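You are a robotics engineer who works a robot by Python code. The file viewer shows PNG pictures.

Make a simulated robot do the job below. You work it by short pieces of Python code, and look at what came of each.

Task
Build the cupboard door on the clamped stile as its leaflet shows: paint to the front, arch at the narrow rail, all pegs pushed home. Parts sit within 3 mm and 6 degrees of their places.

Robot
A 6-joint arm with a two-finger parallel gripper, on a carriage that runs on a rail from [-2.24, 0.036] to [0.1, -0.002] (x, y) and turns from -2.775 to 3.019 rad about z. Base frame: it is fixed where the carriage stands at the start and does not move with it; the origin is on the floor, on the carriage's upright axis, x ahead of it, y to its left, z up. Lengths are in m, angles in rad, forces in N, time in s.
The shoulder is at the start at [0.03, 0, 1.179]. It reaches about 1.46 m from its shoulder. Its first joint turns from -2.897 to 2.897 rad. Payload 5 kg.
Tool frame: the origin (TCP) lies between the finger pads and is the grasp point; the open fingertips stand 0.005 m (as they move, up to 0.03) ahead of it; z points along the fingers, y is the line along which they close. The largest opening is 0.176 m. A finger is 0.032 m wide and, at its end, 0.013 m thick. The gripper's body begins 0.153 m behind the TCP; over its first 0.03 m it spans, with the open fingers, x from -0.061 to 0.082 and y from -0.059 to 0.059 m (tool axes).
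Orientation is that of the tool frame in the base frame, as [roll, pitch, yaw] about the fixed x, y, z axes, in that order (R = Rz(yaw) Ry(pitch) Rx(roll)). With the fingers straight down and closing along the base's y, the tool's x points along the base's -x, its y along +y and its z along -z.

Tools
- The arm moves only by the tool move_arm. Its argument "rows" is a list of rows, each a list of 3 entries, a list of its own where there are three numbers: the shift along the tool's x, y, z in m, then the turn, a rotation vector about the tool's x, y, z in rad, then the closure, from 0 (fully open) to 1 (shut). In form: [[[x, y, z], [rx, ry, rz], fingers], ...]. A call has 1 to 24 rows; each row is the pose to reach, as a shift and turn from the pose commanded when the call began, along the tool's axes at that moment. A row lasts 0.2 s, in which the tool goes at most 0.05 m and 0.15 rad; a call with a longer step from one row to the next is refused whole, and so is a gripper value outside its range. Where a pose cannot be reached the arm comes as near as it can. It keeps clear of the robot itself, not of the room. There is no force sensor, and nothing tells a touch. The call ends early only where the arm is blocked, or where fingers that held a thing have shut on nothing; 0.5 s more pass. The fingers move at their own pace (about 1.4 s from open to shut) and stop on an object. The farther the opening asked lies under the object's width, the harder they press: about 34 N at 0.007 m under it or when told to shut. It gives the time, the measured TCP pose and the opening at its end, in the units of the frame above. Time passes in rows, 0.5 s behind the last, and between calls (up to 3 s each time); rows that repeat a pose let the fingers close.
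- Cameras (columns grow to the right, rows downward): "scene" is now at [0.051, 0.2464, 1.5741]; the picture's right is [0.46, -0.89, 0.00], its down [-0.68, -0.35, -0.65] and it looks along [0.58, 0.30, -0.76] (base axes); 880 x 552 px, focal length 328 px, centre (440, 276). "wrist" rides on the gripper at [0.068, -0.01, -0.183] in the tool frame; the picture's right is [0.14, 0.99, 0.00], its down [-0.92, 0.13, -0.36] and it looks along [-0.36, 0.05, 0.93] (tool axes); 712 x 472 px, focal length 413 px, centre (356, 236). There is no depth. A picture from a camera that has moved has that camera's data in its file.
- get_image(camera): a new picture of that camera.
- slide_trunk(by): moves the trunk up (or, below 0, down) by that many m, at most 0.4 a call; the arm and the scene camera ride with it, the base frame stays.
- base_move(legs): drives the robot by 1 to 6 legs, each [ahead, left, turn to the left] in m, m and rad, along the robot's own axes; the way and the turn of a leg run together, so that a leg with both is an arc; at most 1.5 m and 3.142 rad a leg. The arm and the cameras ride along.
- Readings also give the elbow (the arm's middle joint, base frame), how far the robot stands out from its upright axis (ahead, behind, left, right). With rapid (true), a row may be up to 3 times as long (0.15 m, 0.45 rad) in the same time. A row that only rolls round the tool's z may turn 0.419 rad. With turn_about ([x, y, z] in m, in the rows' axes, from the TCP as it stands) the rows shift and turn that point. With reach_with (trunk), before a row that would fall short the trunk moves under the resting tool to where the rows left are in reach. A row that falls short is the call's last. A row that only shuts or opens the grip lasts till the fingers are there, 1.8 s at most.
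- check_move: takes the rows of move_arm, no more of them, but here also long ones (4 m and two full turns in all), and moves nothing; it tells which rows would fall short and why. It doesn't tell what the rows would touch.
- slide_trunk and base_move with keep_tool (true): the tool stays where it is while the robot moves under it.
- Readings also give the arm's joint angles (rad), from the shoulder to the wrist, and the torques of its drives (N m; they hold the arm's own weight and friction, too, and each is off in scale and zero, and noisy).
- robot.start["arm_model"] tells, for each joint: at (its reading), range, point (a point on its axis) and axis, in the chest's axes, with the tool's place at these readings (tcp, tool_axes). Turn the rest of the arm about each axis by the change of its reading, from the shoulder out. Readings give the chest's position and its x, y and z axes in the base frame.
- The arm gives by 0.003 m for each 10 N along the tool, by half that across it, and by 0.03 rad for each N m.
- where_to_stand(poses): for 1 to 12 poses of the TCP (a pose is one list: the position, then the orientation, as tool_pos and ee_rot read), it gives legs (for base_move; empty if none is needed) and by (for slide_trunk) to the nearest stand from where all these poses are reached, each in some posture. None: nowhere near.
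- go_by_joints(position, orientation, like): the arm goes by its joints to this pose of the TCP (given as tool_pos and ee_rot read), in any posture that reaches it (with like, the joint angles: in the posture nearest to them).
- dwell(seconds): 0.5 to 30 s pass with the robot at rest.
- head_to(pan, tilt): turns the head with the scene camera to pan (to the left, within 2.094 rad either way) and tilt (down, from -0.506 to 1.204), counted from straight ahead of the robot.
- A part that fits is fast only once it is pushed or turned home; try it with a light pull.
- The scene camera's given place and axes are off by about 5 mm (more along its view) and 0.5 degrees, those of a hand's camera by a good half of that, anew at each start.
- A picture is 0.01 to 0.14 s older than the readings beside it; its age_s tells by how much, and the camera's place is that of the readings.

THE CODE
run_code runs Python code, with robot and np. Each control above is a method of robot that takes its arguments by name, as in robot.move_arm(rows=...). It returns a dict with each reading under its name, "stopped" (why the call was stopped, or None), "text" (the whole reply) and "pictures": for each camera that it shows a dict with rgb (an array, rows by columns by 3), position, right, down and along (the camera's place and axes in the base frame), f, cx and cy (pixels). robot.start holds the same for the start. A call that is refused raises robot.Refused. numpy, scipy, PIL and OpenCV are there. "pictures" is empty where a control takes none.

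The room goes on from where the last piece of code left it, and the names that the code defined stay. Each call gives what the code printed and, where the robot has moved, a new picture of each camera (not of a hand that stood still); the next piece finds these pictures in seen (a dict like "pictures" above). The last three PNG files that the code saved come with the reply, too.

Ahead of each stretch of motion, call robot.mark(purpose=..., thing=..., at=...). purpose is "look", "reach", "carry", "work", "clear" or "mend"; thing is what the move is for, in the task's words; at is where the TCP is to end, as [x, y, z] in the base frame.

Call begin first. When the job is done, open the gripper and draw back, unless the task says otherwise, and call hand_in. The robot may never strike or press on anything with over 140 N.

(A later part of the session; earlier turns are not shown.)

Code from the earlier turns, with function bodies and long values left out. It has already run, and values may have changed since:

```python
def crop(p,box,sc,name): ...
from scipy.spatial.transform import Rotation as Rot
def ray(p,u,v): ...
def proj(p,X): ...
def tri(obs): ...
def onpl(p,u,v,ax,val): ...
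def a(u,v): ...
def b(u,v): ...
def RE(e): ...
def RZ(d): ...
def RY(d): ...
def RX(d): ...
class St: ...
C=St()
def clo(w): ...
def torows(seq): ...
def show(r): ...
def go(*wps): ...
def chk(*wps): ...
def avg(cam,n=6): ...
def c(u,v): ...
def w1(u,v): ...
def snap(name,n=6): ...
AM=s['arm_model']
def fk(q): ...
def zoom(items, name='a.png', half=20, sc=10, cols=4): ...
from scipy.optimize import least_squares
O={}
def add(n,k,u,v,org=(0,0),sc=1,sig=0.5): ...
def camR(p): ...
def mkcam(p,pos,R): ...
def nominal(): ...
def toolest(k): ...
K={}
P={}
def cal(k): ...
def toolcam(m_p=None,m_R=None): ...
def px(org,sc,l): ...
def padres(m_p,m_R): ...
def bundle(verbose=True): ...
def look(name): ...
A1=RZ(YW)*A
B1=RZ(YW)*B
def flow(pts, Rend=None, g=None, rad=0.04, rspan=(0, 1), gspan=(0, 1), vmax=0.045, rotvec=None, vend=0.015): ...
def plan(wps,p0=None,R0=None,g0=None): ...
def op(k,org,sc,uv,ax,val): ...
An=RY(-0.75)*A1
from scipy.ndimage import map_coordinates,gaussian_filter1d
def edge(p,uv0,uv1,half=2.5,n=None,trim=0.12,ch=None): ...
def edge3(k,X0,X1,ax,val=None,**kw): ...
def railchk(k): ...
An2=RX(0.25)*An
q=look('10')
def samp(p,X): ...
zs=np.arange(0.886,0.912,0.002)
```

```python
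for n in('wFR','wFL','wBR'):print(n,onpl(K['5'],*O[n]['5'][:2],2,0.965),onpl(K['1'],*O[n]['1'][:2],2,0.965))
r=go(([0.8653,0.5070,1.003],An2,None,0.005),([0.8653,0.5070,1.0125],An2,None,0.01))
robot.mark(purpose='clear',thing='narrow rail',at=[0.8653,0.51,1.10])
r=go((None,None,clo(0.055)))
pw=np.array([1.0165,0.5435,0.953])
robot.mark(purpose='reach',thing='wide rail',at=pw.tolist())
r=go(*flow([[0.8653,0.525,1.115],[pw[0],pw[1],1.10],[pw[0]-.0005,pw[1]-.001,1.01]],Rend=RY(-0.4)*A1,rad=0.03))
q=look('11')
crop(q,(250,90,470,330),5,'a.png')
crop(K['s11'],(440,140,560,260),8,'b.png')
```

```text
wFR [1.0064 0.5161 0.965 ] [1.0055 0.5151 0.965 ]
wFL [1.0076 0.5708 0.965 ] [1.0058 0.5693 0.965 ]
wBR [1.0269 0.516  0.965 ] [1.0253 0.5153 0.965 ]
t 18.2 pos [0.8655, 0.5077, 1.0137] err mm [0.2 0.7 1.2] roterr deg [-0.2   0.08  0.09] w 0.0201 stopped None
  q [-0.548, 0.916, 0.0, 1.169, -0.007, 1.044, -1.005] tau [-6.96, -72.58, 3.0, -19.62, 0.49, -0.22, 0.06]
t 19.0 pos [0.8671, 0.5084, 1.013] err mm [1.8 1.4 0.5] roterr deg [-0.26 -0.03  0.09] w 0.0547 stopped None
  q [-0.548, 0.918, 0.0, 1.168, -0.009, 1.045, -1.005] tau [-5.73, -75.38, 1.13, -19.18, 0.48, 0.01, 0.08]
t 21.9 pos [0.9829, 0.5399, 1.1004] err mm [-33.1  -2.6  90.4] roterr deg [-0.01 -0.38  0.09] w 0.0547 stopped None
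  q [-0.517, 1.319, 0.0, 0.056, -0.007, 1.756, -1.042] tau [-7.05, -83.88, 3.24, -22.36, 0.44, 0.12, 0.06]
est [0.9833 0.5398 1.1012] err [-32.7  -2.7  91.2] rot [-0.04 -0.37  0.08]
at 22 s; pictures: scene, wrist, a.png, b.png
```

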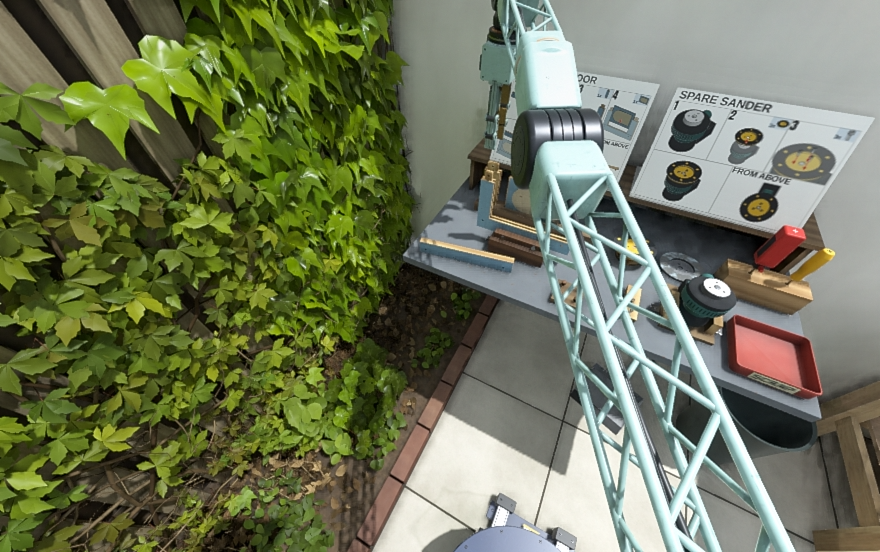

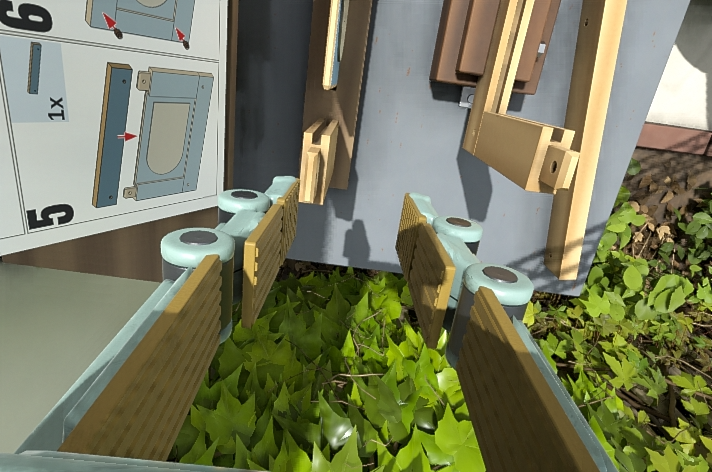

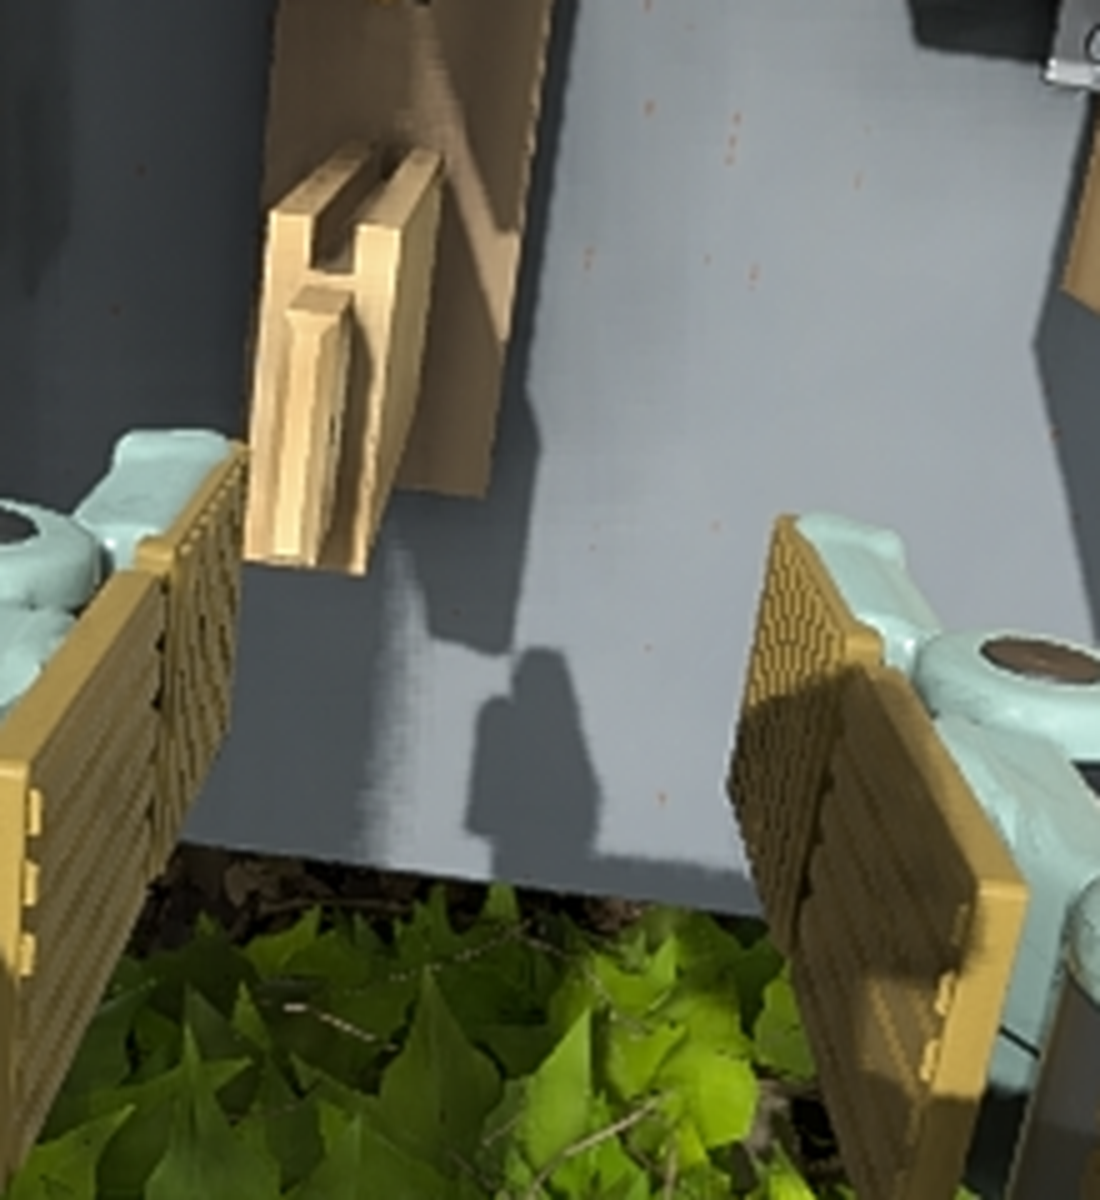

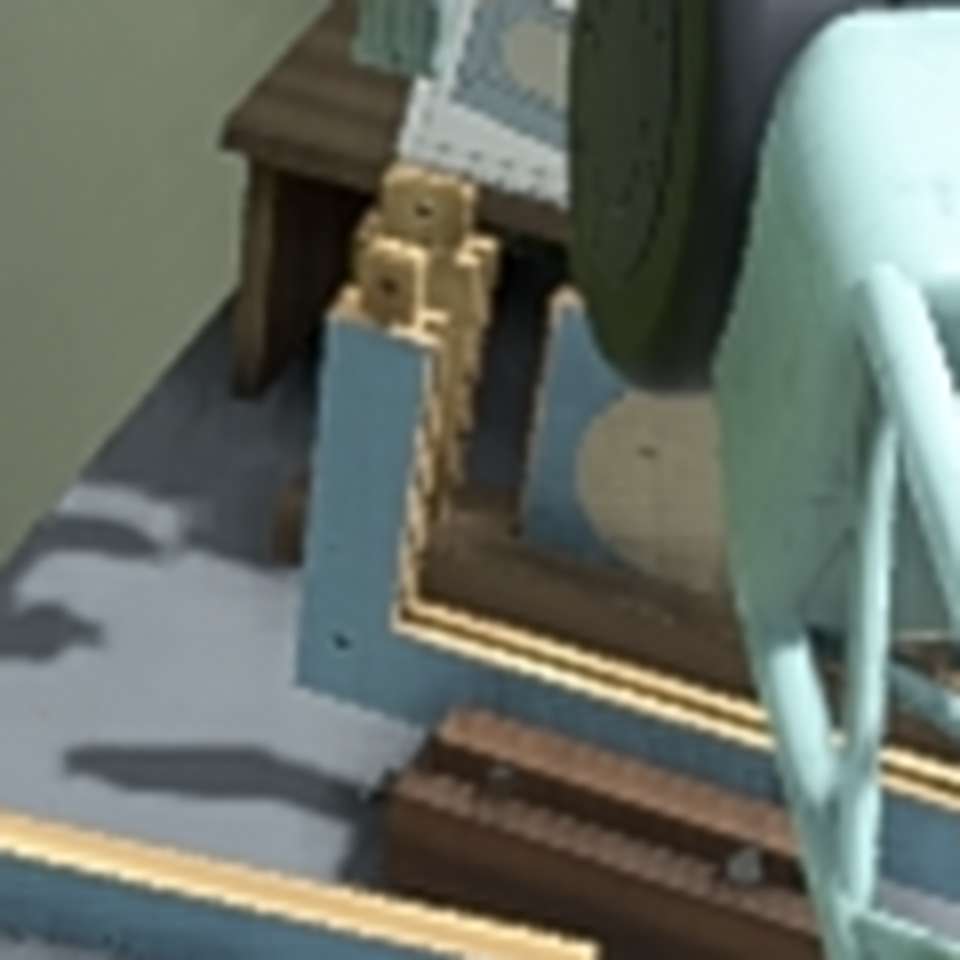

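```python
print(r['text'])
def pose(p,R):return list(map(float,p))+R.as_euler('xyz').tolist()
print(robot.where_to_stand(poses=[pose(pw,A1),pose(pw+[0,0,.15],A1),pose([.87,.38,1.2],B1),pose([1.015,.37,1.2],B1)])['text'])
for uv in [(272,210),(402,228),(365,576),(243,560)]:print(op('11',(250,90),5,uv,2,0.965))
for uv in [(352,142),(443,152)]:print(op('11',(250,90),5,uv,2,0.835))
crop(K['11'],(420,0,640,290),5,'a.png')
```

```text
time: 21.9
tool_pos: [0.9829, 0.5399, 1.1004]
ee_rot: [-3.128, 0.0, -1.585]
grip_width: 0.0547
joint angles: [-0.517, 1.319, 0.0, 0.056, -0.007, 1.756, -1.042]
joint torques: [-7.05, -83.88, 3.24, -22.36, 0.44, 0.12, 0.06]
elbow: [0.5881, 0.3153, 1.2963]
out of reach, approached as far as the arm can: row 6 (row 6: the arm is stretched; short by 0.02 m and 0.0 rad)
joints allow a turn about the tool's z of: [4.014, -1.92]
trunk travel left (down, up): [-0.146, 0.204]
robot x, y, heading: [0.0034, -0.0015, 0.002]
stands out: [1.042, 2.472, 0.601, 0.247]
chest position: [0.0004, -0.0002, 1.1794]
chest axes: [[1.0, 0.0, 0.0003], [0.0, 1.0, 0.0002], [-0.0003, -0.0002, 1.0]]
head pan, tilt: [0.475, 0.862]
legs: [[0.0963, -0.0015, 0.0]]
by: 0.2
[1.0241 0.5138 0.965 ]
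[1.0042 0.5141 0.965 ]
[1.0046 0.5697 0.965 ]
[1.0245 0.5695 0.965 ]
[1.0238 0.5143 0.835 ]
[1.0045 0.514  0.835 ]
at 22 s; pictures: scene, wrist, a.png
```

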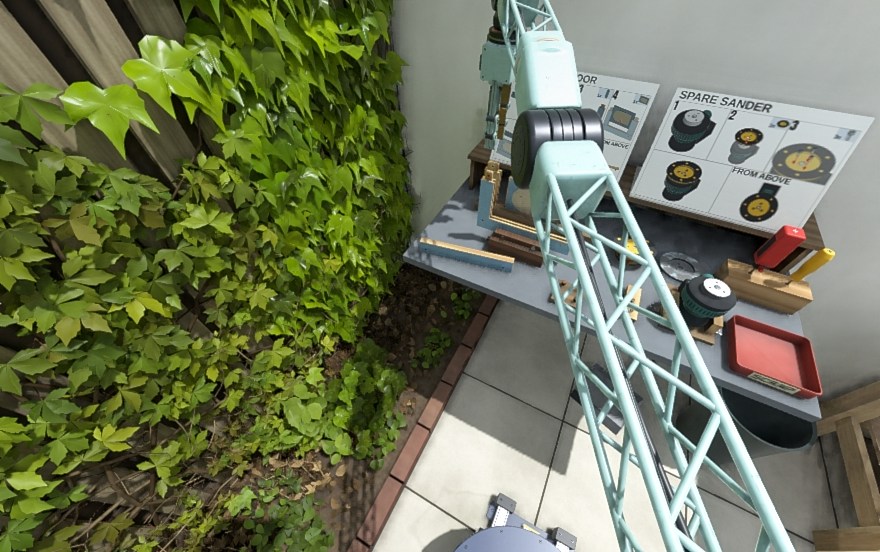

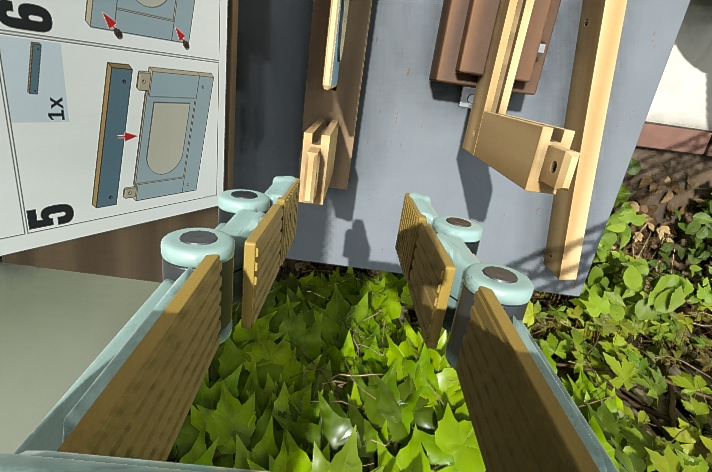

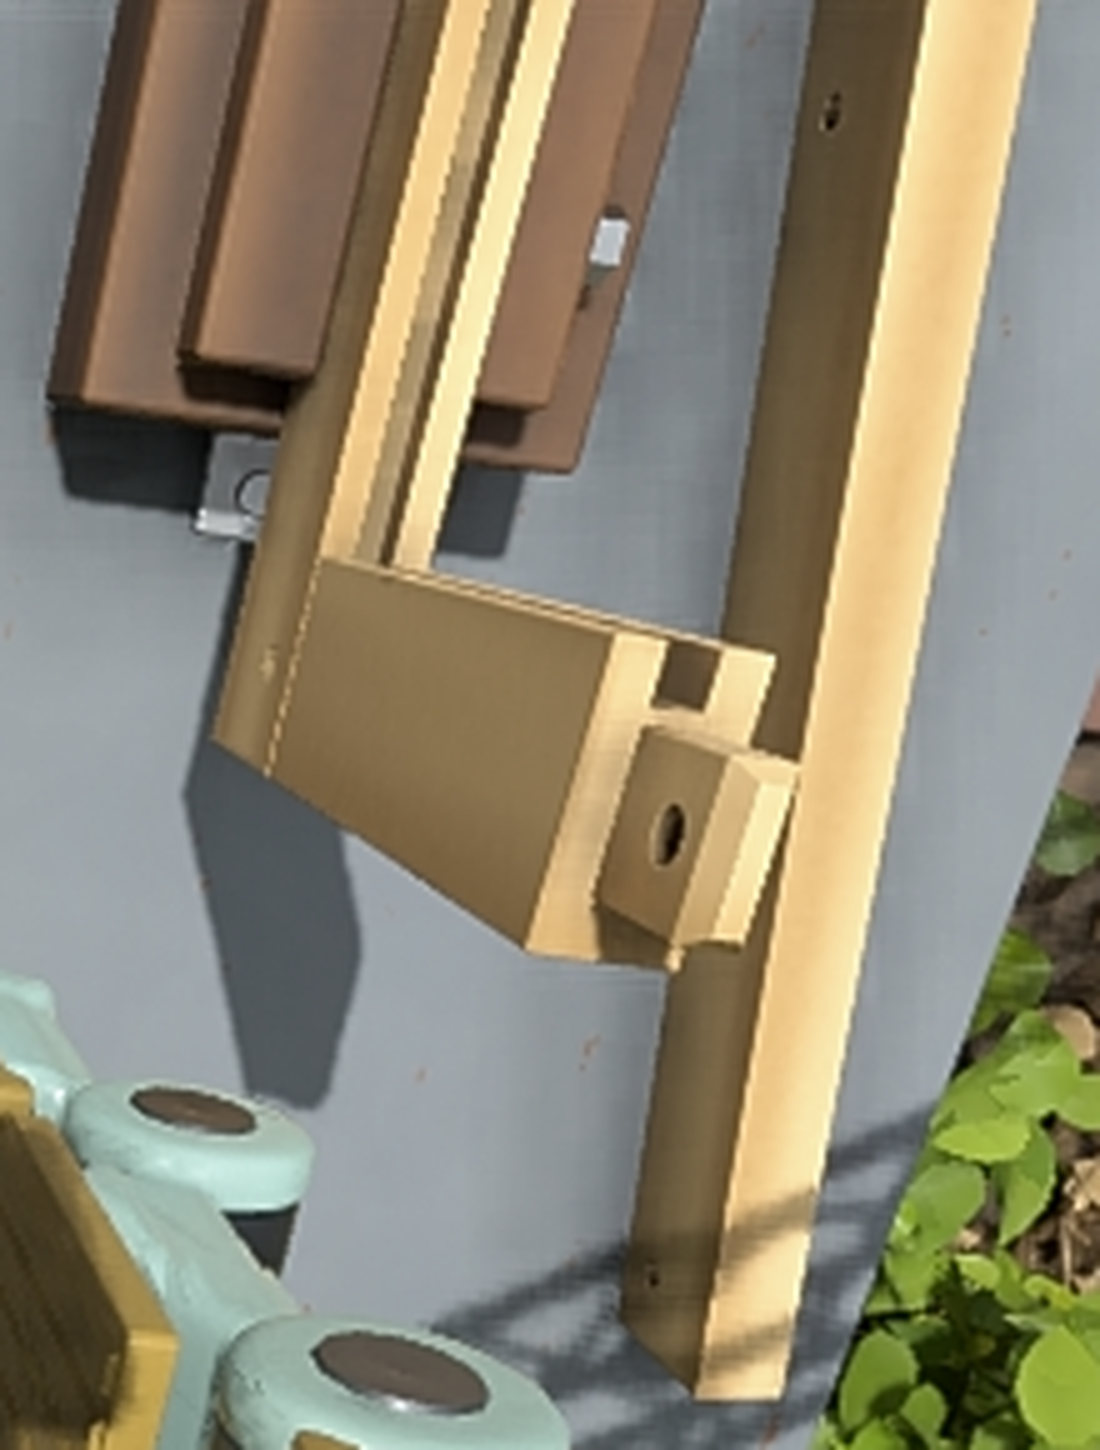

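```python
robot.mark(purpose='reach',thing='wide rail',at=pw.tolist())
r=robot.base_move(legs=[[0.09,-0.0014,0]],keep_tool=True);print(r['text'])
C.last=r;C.p=np.array(r['tool_pos']);C.R=RE(r['ee_rot'])
q=look('12')
for uv in [(272,210),(402,228),(365,576),(243,560)]:print(op('11',(250,90),5,uv,2,0.965))
crop(q,(250,90,470,330),5,'a.png')
```

```text
time: 23.1
tool_pos: [0.984, 0.5402, 1.1013]
ee_rot: [-3.135, -0.001, -1.584]
grip_width: 0.0547
joint angles: [-0.518, 1.326, 0.0, 0.033, -0.007, 1.773, -1.04]
joint torques: [-5.45, -88.42, 1.82, -21.94, 0.46, -0.05, 0.15]
elbow: [0.592, 0.3175, 1.2909]
trunk travel left (down, up): [-0.146, 0.204]
robot x, y, heading: [0.0051, -0.0006, 0.005]
stands out: [1.04, 2.476, 0.602, 0.247]
chest position: [0.0039, 0.0006, 1.1794]
chest axes: [[1.0, 0.0, 0.0], [0.0, 1.0, 0.0], [0.0, 0.0, 1.0]]
head pan, tilt: [0.475, 0.862]
cut short: leg 1
est [0.9845 0.5403 1.1008] err [ 0.5  0.1 -0.5] rot [ 0.   -0.09  0.01]
[1.0241 0.5138 0.965 ]
[1.0042 0.5141 0.965 ]
[1.0046 0.5697 0.965 ]
[1.0245 0.5695 0.965 ]
at 23 s; pictures: scene, wrist, a.png
```

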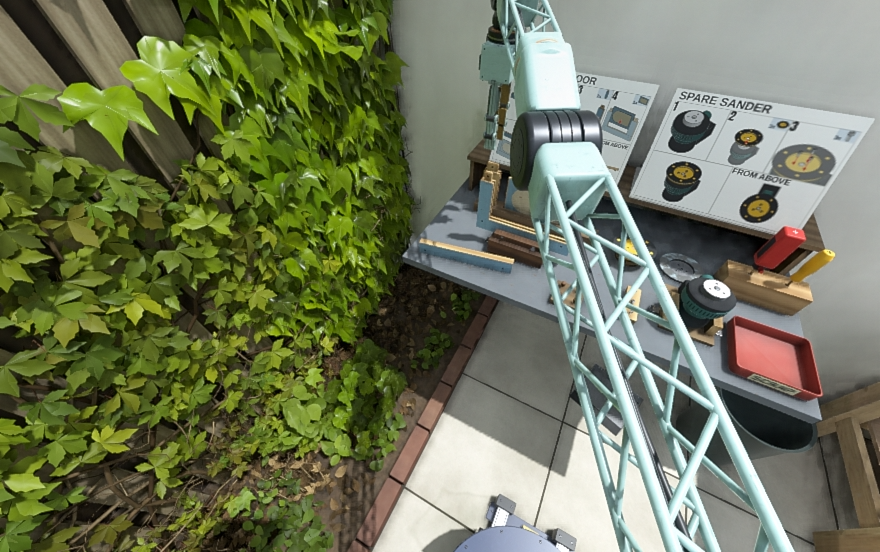

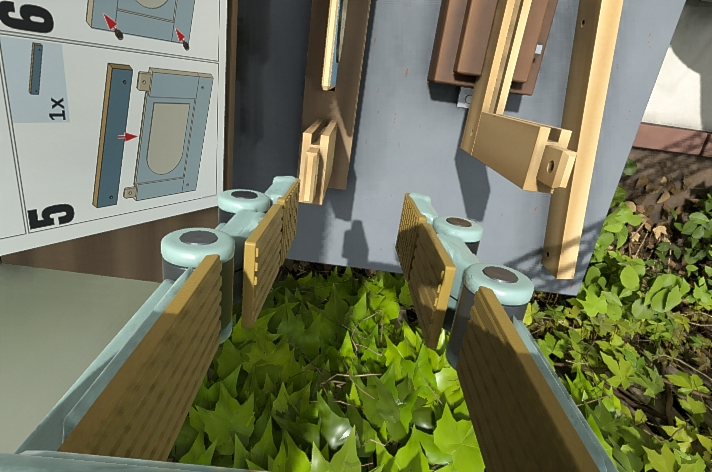

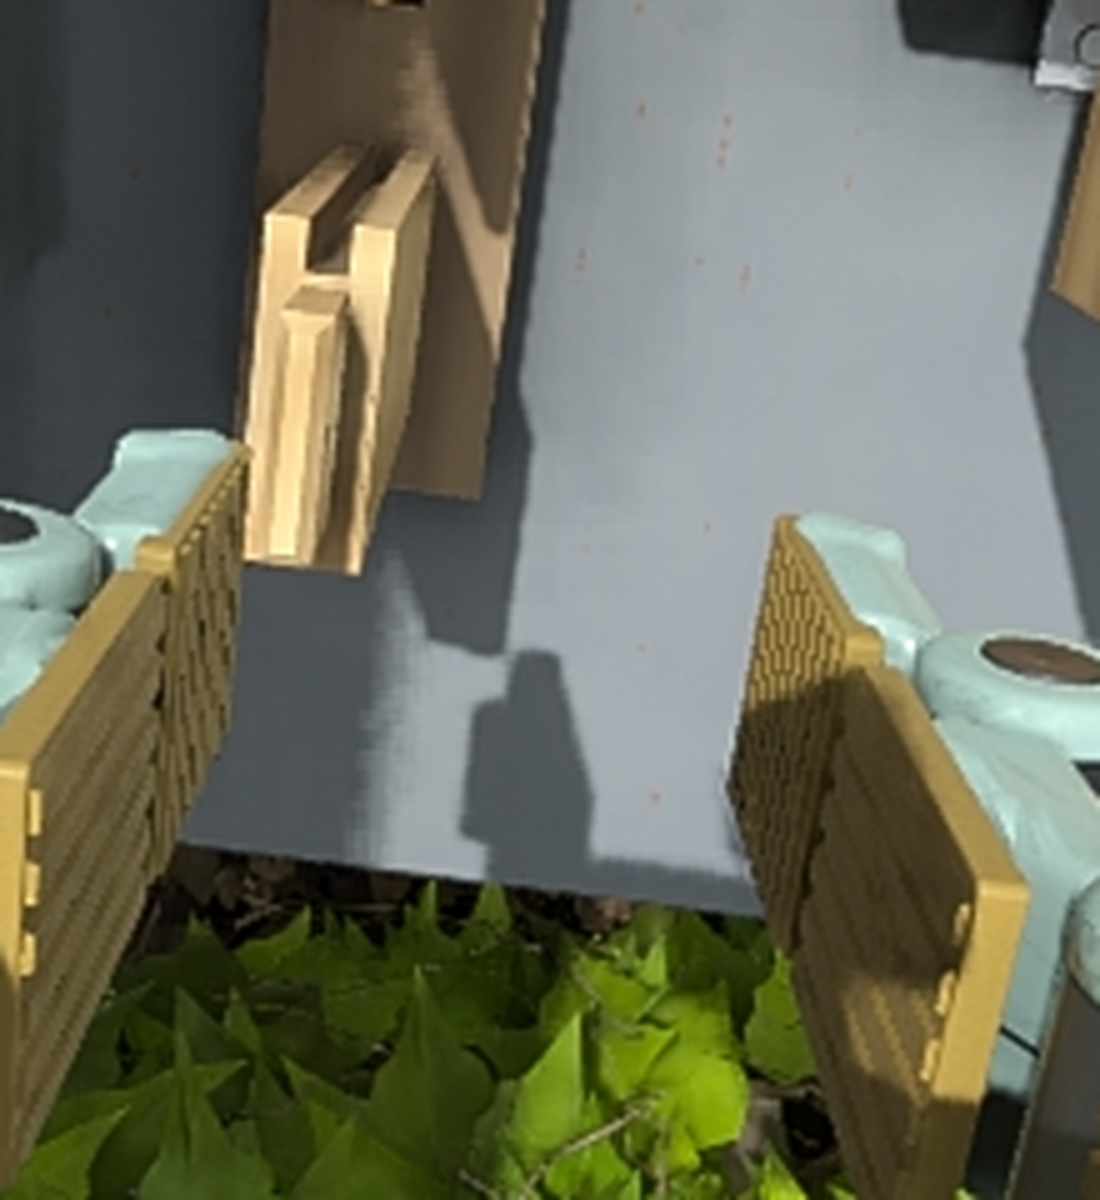

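```python
r=robot.base_move(legs=[[0.08,-0.0016,0]]);print(r['text'])
C.last=r;C.p=np.array(r['tool_pos']);C.R=RE(r['ee_rot'])
q=look('13');C.p=q['tp'].copy();C.R=q['tR']
def go(*wps,check=True):
    seq=plan(wps)
    while seq:
        n=len(seq); k=int(np.ceil(n/np.ceil(n/24)))
        part,seq=seq[:k],seq[k:]
        if check:
            t=robot.check_move(rows=torows(part))['text']
            if 'every row is in reach' not in t: raise Exception(t)
        r=robot.move_arm(rows=torows(part))
        C.p,C.R,C.g=part[-1];C.last=r
        show(r)
        if r['stopped'] or 'out of reach' in r['text'] or 'short' in r['text']:
            raise Exception(r['text'])
    return r
pw=np.array([1.015,0.5425,0.953])
if r['robot x, y, heading'][0]>0.07:
    r=go(*flow([pw+[0,0,0.11],pw+[0,0,0.08]],Rend=RY(-0.5)*A1,rad=0.03))
    q=look('14')
    crop(q,(250,90,470,330),5,'a.png')
```

```text
time: 24.7
tool_pos: [1.0641, 0.539, 1.1011]
ee_rot: [-3.135, -0.001, -1.584]
grip_width: 0.0547
joint angles: [-0.518, 1.326, 0.0, 0.035, -0.007, 1.773, -1.04]
joint torques: [-6.53, -85.91, 3.11, -21.19, 0.59, 0.04, -0.02]
elbow: [0.6683, 0.3164, 1.2949]
trunk travel left (down, up): [-0.146, 0.204]
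robot x, y, heading: [0.0772, 0.0007, 0.0]
stands out: [1.04, 2.555, 0.602, 0.247]
chest position: [0.0821, -0.0015, 1.1793]
chest axes: [[1.0, -0.0003, 0.0], [0.0003, 1.0, 0.0], [0.0, 0.0, 1.0]]
head pan, tilt: [0.475, 0.862]
est [1.064  0.539  1.1011] err [-0.1 -0.   0. ] rot [-0.08 -0.03  0.01]
Traceback (most recent call last):
  File "code27", line 21, in <module>
    r=go(*flow([pw+[0,0,0.11],pw+[0,0,0.08]],Rend=RY(-0.5)*A1,rad=0.03))
  File "code27", line 12, in go
    if 'every row is in reach' not in t: raise Exception(t)
                                         ^^^^^^^^^^^^^^^^^^
Exception: would fall short: row 1, 2, 3, 4 (row 1: joint 3 at its end (1 is at the shoulder); short by 0.017 m and 0.0 rad; another posture of the arm reaches the last pose; with reach_with the robot looks for a place from which the rows are in reach)
at 25 s; pictures: scene, wrist
```

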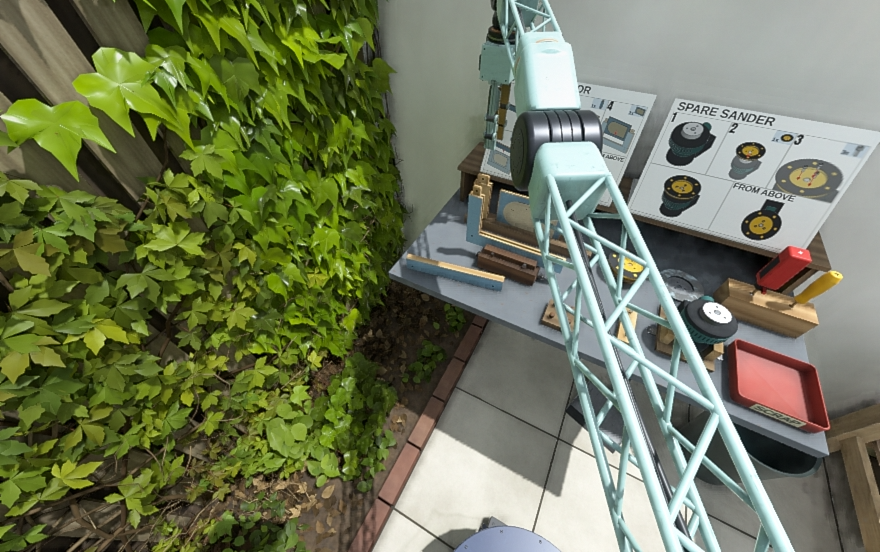

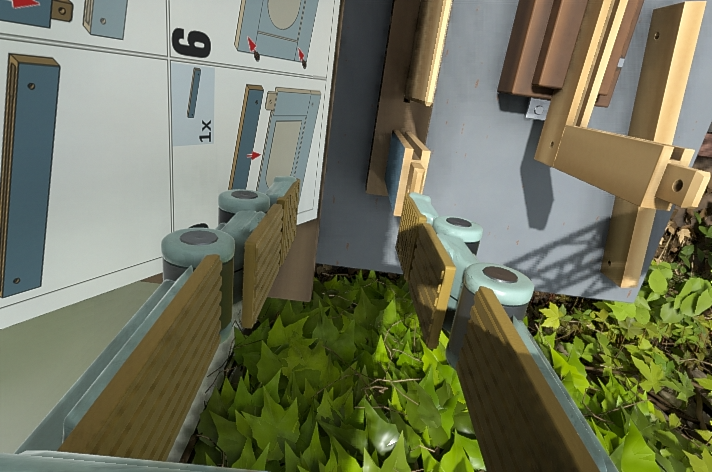

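```python
def fkw(q):
    p,R=fk(q);return p+np.array(C.last['chest position']),R
def ik(p,R,q0):
    lo=np.array([a[0] for a in AM['range']]);hi=np.array([a[1] for a in AM['range']]);hi[2]=1e-6;lo[2]=-1e-6
    def f(q):
        pp,RR=fkw(q);return np.r_[pp-p,0.3*(RR*R.inv()).as_rotvec()]
    so=least_squares(f,np.clip(q0,lo+1e-7,hi-1e-7),bounds=(lo,hi));return so.x,np.linalg.norm(so.fun)
pt=pw+[0,0,0.12];Rt=RY(-0.3)*A1
qt,e=ik(pt,Rt,[-0.5,1.0,0,0.8,0,1.3,-1.0]);print(qt,e)
q0=np.array(C.last['joint angles'])
for t in np.linspace(0,1,6):print(fkw(q0+(qt-q0)*t)[0])
r=robot.go_by_joints(position=pt.tolist(),orientation=Rt.as_euler('xyz').tolist(),like=qt.tolist());print(r['text'])
C.last=r;C.p=pt.copy();C.R=Rt
q=look('14')
crop(q,(250,90,470,330),5,'a.png')
```

```text
[-0.5431  1.0432  0.      0.7535 -0.0028  1.3401 -1.0114] 9.871147247573895e-05
[1.064  0.5385 1.1021]
[1.0638 0.5449 1.0984]
[1.0587 0.5487 1.0934]
[1.0489 0.5495 1.0874]
[1.0342 0.5475 1.0805]
[1.0149 0.5425 1.073 ]
time: 27.1
tool_pos: [1.0142, 0.5433, 1.074]
ee_rot: [-3.133, -0.001, -1.584]
grip_width: 0.0547
joint angles: [-0.545, 1.037, 0.0, 0.768, -0.007, 1.33, -1.011]
joint torques: [-5.34, -81.21, 2.29, -22.91, 0.57, 0.09, 0.09]
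elbow: [0.612, 0.2988, 1.4691]
trunk travel left (down, up): [-0.146, 0.204]
robot x, y, heading: [0.0775, 0.0007, 0.0]
stands out: [0.989, 2.555, 0.606, 0.247]
chest position: [0.0824, -0.0013, 1.1792]
chest axes: [[1.0, -0.0003, -0.0001], [0.0003, 1.0, -0.0001], [0.0001, 0.0001, 1.0]]
head pan, tilt: [0.475, 0.862]
est [1.014 0.543 1.073] err [-1.   0.5 -0. ] rot [-0.1  -0.22  0.13]
at 27 s; pictures: scene, wrist, a.png
```

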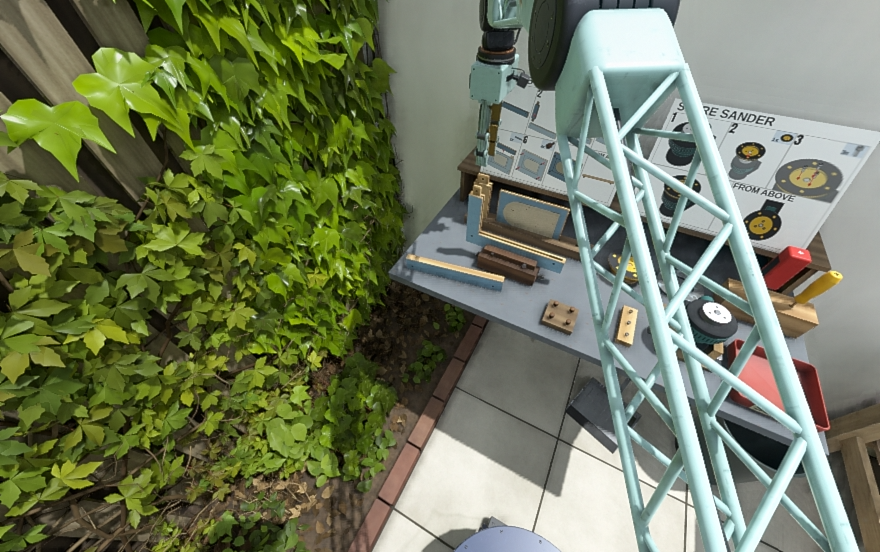

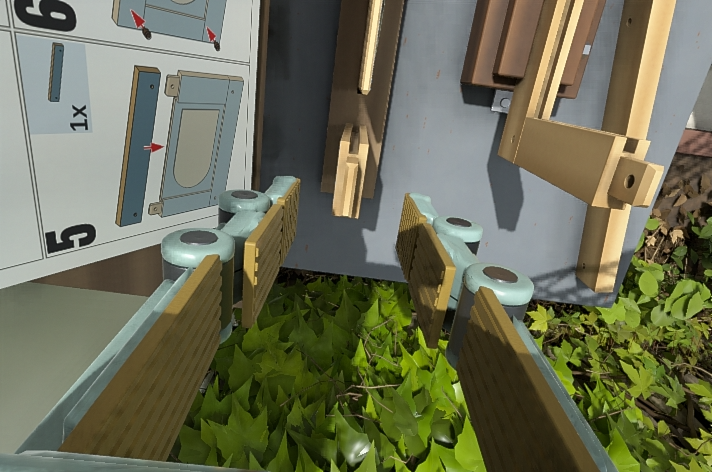

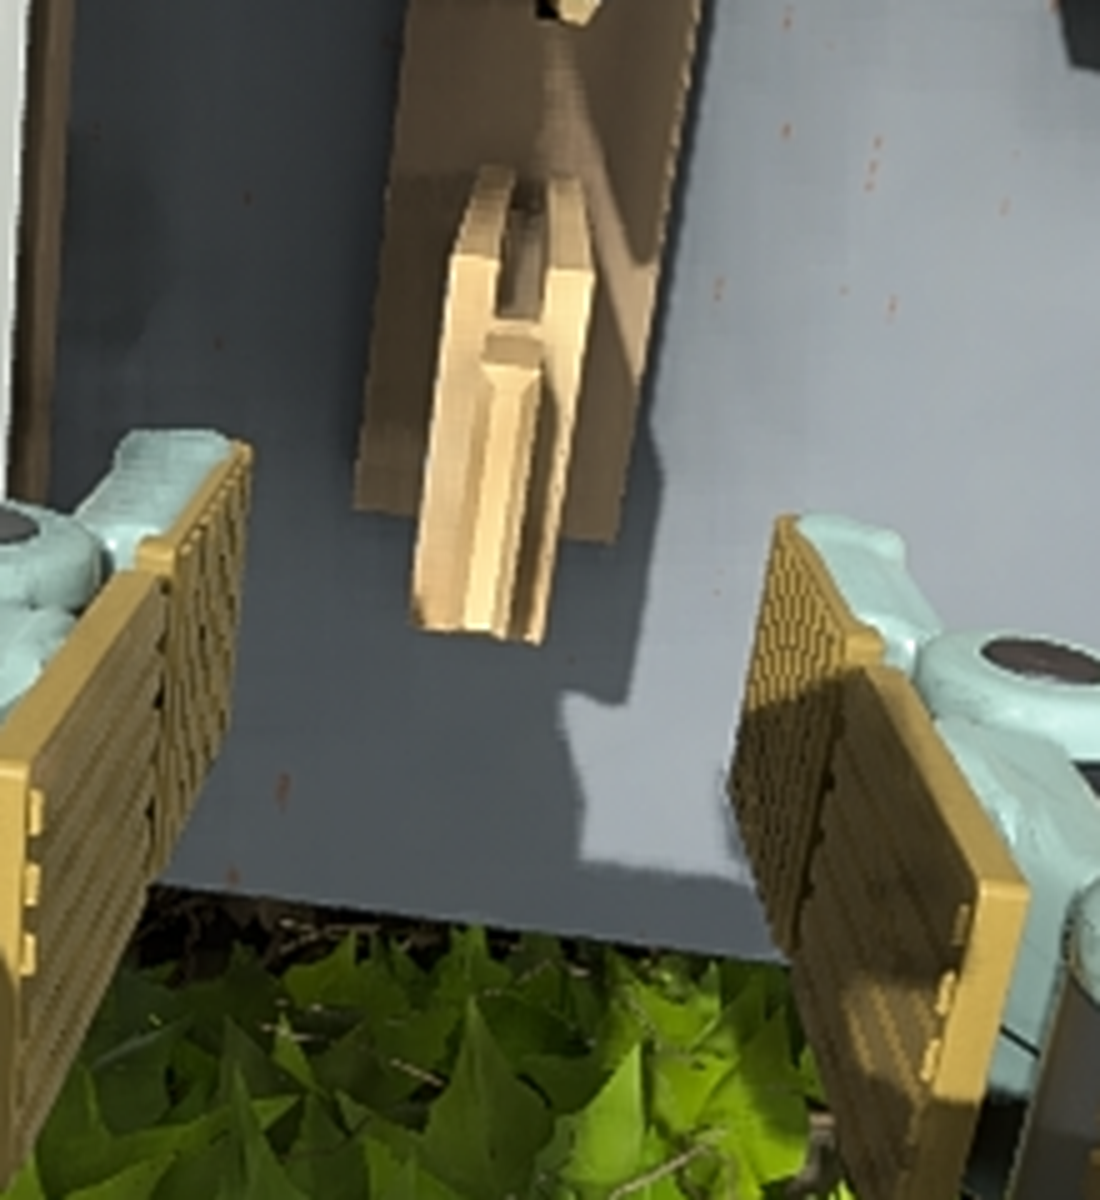

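```python
cs=[op('14',(250,90),5,uv,2,0.965) for uv in [(451,254),(595,272),(542,645),(411,630)]]
print(np.array(cs));cw=np.mean(cs,0);print(cw)
for uv in [(482,166),(580,178)]:print(op('14',(250,90),5,uv,2,0.835))
for uv in [(487,333),(543,340)]:print('tenon',op('14',(250,90),5,uv,2,0.965))
print(P['rkFL'],op('14',(250,90),5,(615,545),2,0.835))
assert np.linalg.norm(cw[:2]-pw[:2])<0.004
pw=np.array([cw[0]+0.0003,cw[1]-0.0008,0.953])
r=go((pw+[0,0,0.02],RY(-0.2)*A1,clo(0.05),0.035),(pw,None,clo(0.04),0.02))
q=look('15')
r=go((None,None,1.0))
q=look('16')
crop(K['15'],(270,90,430,330),5,'a.png')
crop(K['16'],(270,90,430,330),5,'b.png')
```

```text
[[1.0257 0.5163 0.965 ]
 [1.0054 0.5163 0.965 ]
 [1.0059 0.5718 0.965 ]
 [1.0256 0.5718 0.965 ]]
[1.0156 0.5441 0.965 ]
[1.025  0.5162 0.835 ]
[1.0054 0.5161 0.835 ]
tenon [1.0194 0.5266 0.965 ]
tenon [1.0114 0.5266 0.965 ]
[0.9903 0.5896 0.8331] [0.9882 0.59   0.835 ]
t 28.4 pos [1.0159, 0.5427, 0.9539] err mm [-0.  -0.6  0.9] roterr deg [-0.23  0.24  0.31] w 0.0401 stopped None
  q [-0.545, 1.114, 0.0, 0.852, -0.003, 1.178, -1.012] tau [-6.94, -81.04, 2.23, -21.29, 0.52, 0.05, 0.19]
est [1.0148 0.5428 0.9545] err [-1.1 -0.4  1.5] rot [-0.19  0.21  0.26]
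t 29.5 pos [1.015, 0.5436, 0.9531] err mm [-0.9  0.3  0.1] roterr deg [-0.23  0.24  0.2 ] w 0.0199 stopped None
  q [-0.545, 1.114, 0.0, 0.853, -0.003, 1.176, -1.012] tau [-5.32, -82.96, 2.96, -21.81, 0.74, 0.06, 0.17]
est [1.0147 0.5432 0.9531] err [-1.3 -0.   0.1] rot [-0.22  0.21  0.18]
at 30 s; pictures: scene, wrist, a.png, b.png
```

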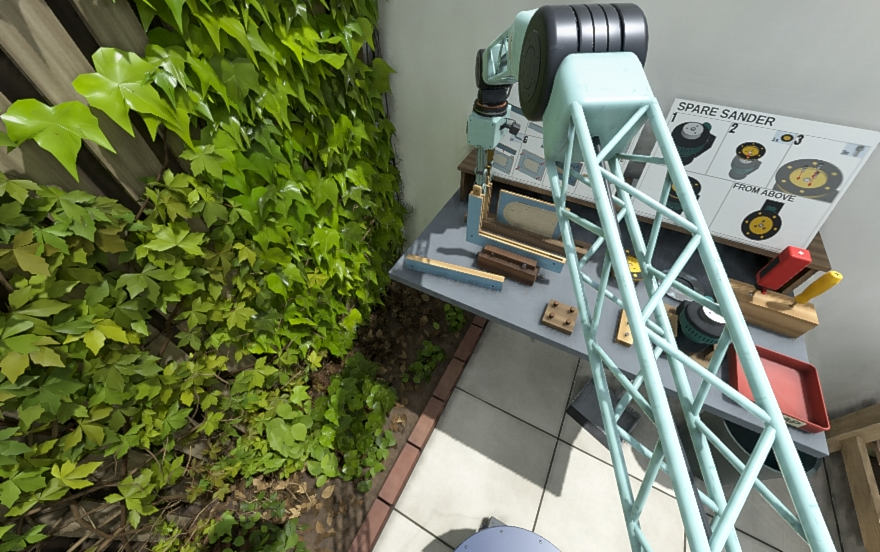

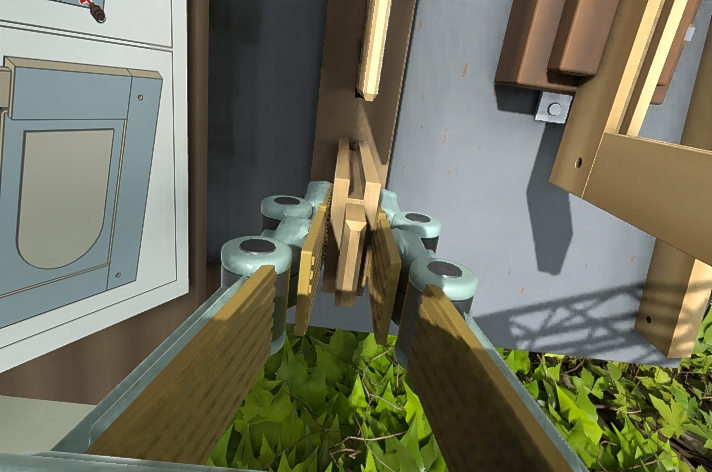

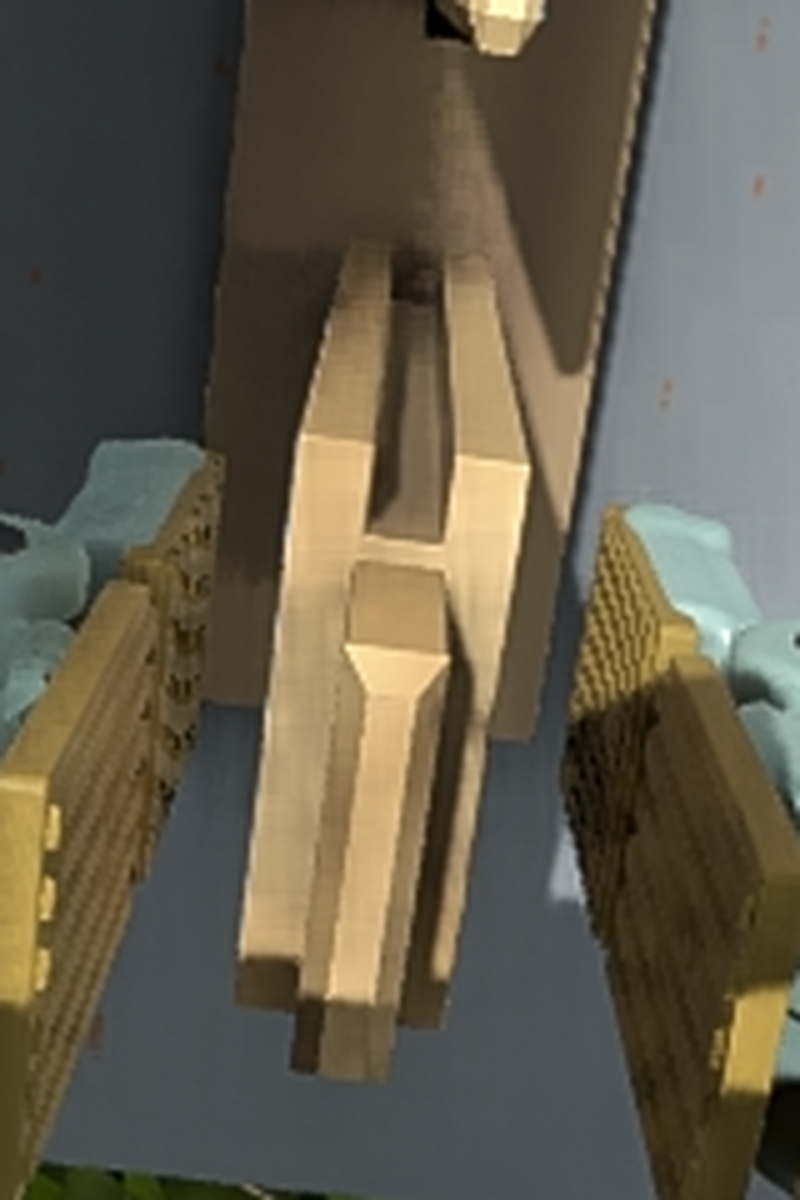

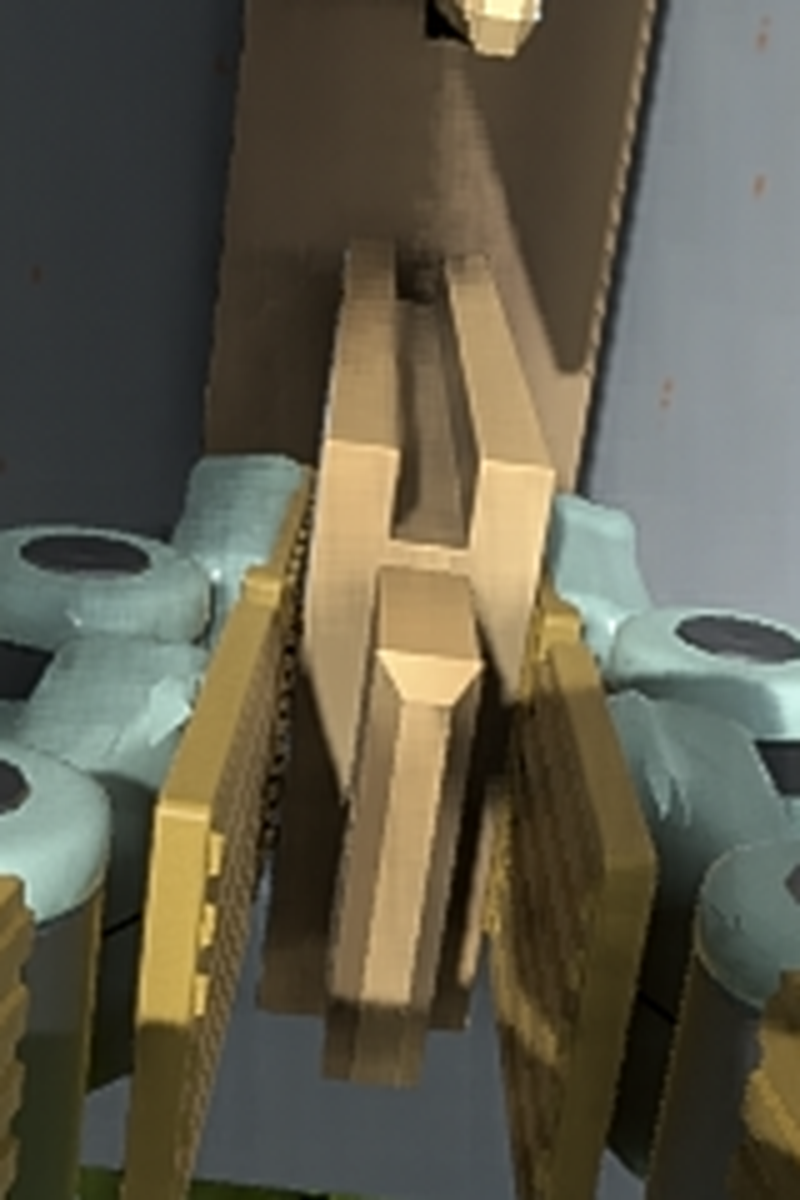

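```python
robot.mark(purpose='carry',thing='wide rail',at=[0.862,0.2545,1.014])
rv=np.array([0,0,-np.pi]);
seq=flow([[pw[0],pw[1],1.13],[0.862,0.2545,1.11],[0.862,0.2545,1.052]],rotvec=rv,rspan=(0.1,0.97),rad=0.05)
# blend out the small lean
n=len(seq);fix=(B1*seq[-1][1].inv()).as_rotvec()
seq=[(p,Rot.from_rotvec(fix*max(0,(i-3)/(n-4)))*R,g,st) for i,(p,R,g,st) in enumerate(seq)]
print(n)
r=go(*seq)
q=look('17')
crop(q,(270,60,430,330),5,'a.png')
crop(K['s17'],(460,160,600,300),8,'b.png')
```

```text
26
t 32.6 pos [0.962, 0.4397, 1.1216] err mm [ 1.  -0.5 -1.3] roterr deg [0.23 0.15 0.07] w 0.0199 stopped None
  q [-0.48, 0.815, 0.0, 1.141, 0.002, 1.187, 0.429] tau [-6.31, -73.17, 2.06, -21.48, 0.72, -0.34, 0.04]
t 35.6 pos [0.8617, 0.2551, 1.0525] err mm [-0.3  0.6  0.5] roterr deg [0.12 0.2  0.28] w 0.0199 stopped None
  q [-0.328, 0.632, 0.0, 1.698, 0.005, 0.815, 1.908] tau [-5.69, -59.92, 2.53, -17.08, 0.57, 0.14, -0.11]
est [0.8616 0.254  1.0523] err [-0.4 -0.5  0.3] rot [0.15 0.19 0.27]
at 36 s; pictures: scene, wrist, a.png, b.png
```

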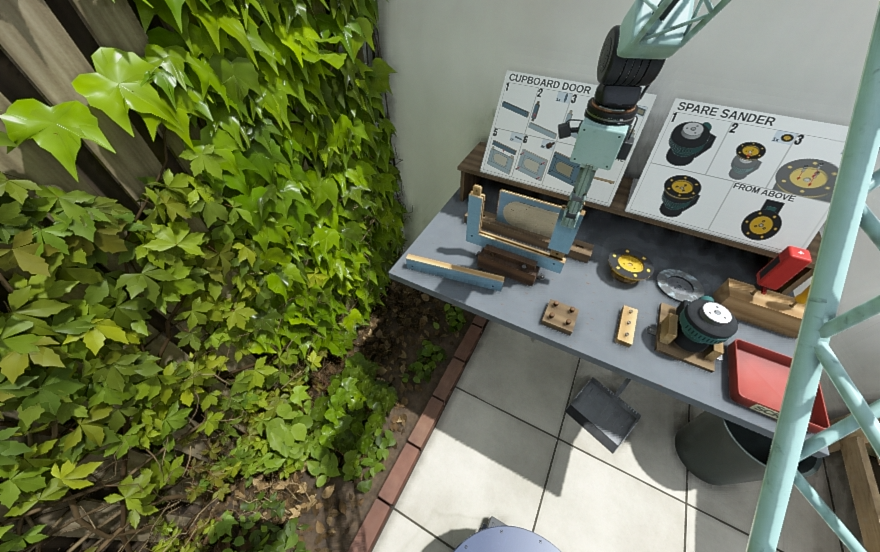

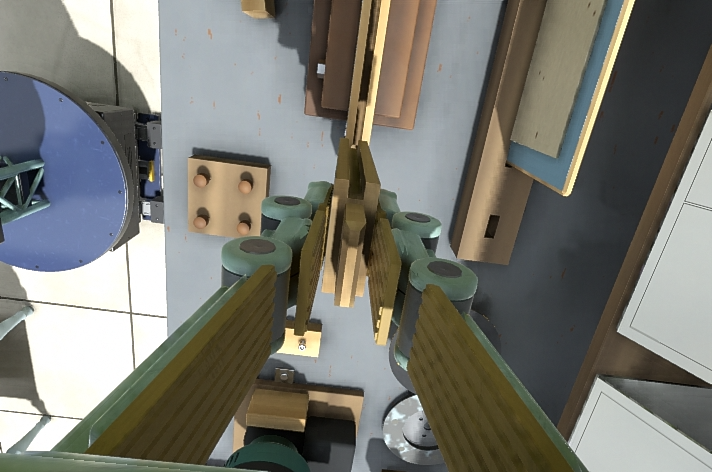

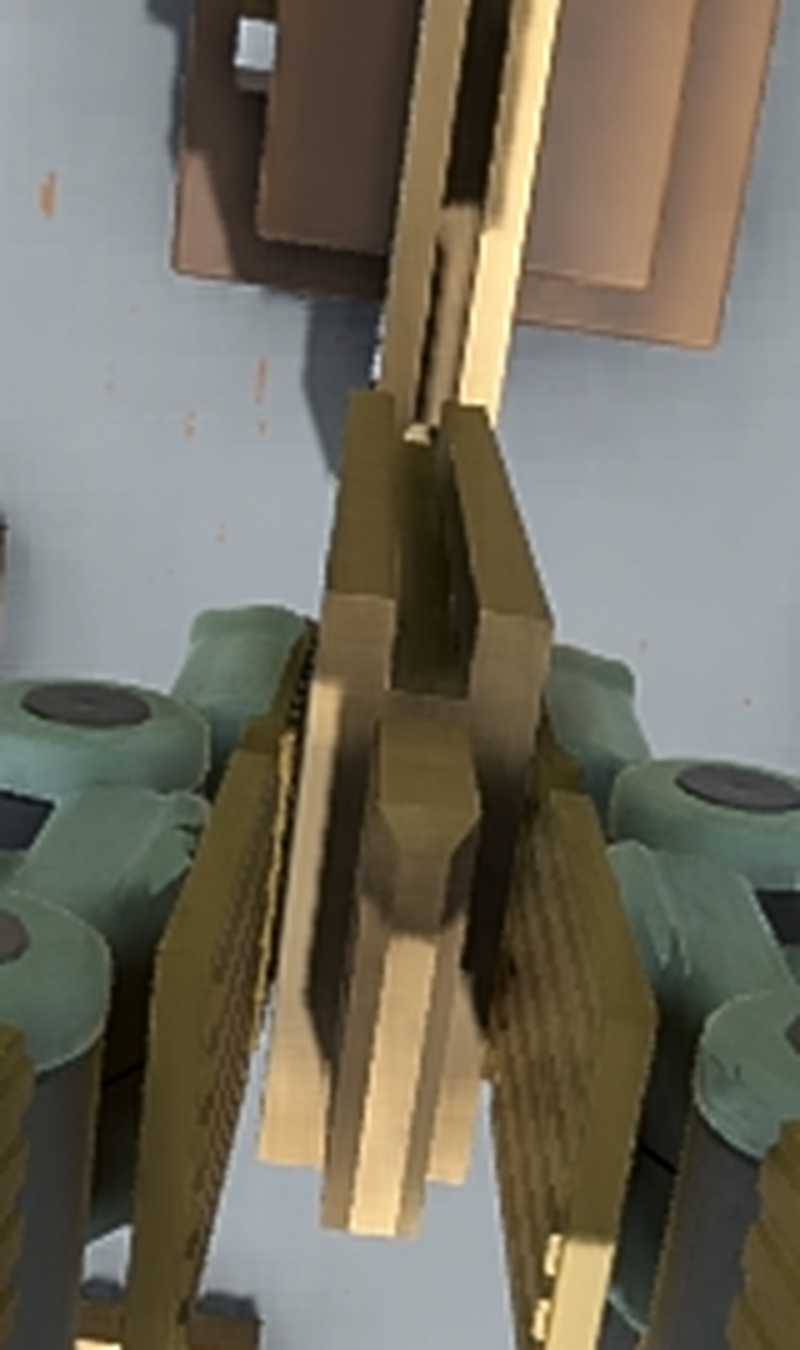

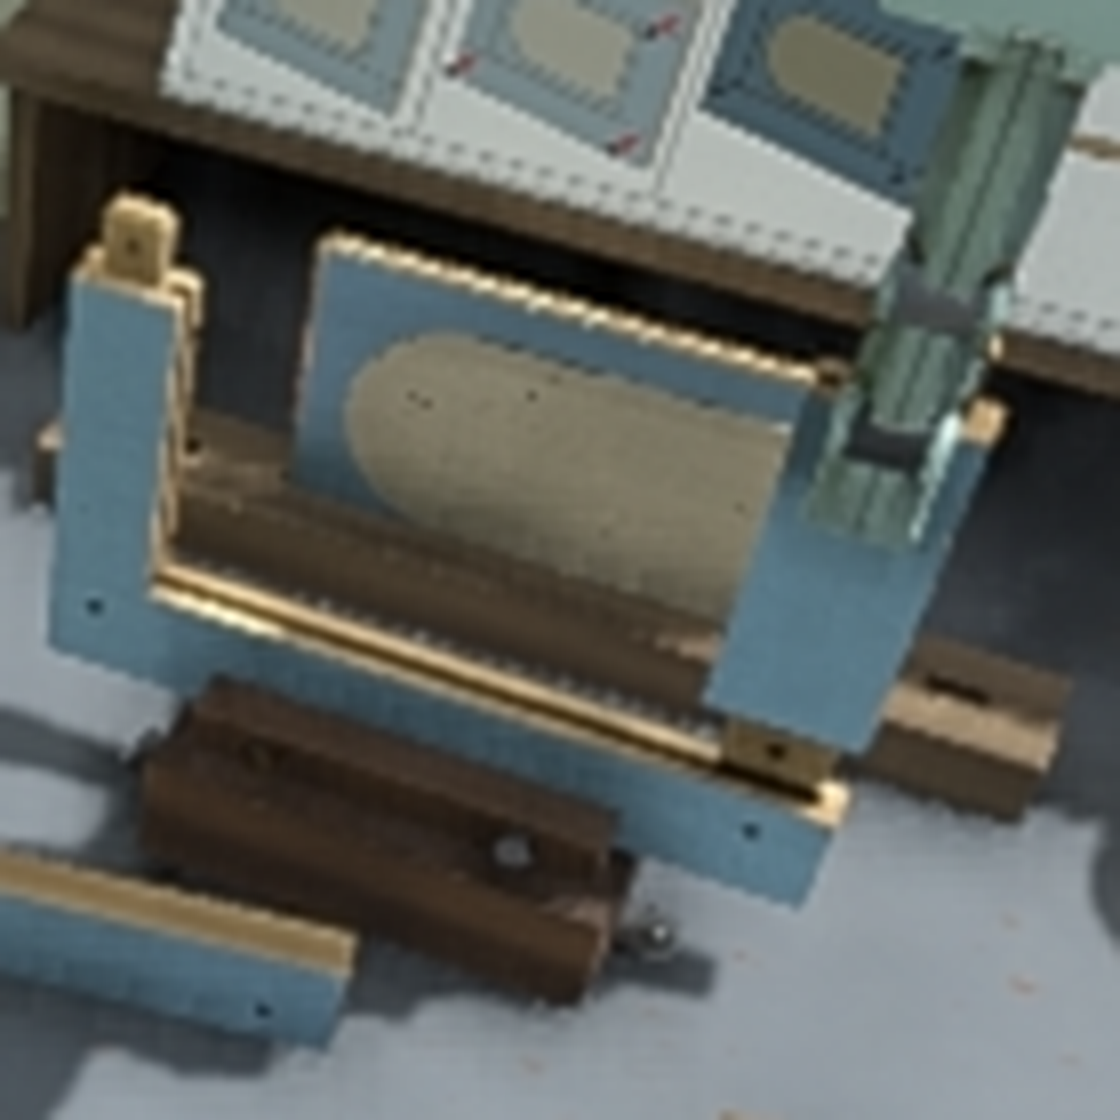

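```python
q=K['17']
ns=['bk00','bk01','bk11','pg00','pg01','pg10','pg11','rkFR','uFR','uBR','sp2','sp3']
zoom([(q,*proj(q,P[n]),n) for n in ns],half=12,sc=15,cols=4)
for n in ns:print(n,proj(q,P[n]).round(0)-12)
crop(q,(440,0,660,280),5,'b.png')
```

```text
bk00 [175. 220.]
bk01 [175. 146.]
bk11 [254. 157.]
pg00 [186. 211.]
pg01 [187. 169.]
pg10 [230. 217.]
pg11 [232. 176.]
rkFR [443. 246.]
uFR [229.   0.]
uBR [253.   0.]
sp2 [523. 124.]
sp3 [526.  62.]
at 36 s; pictures: a.png, b.png
```

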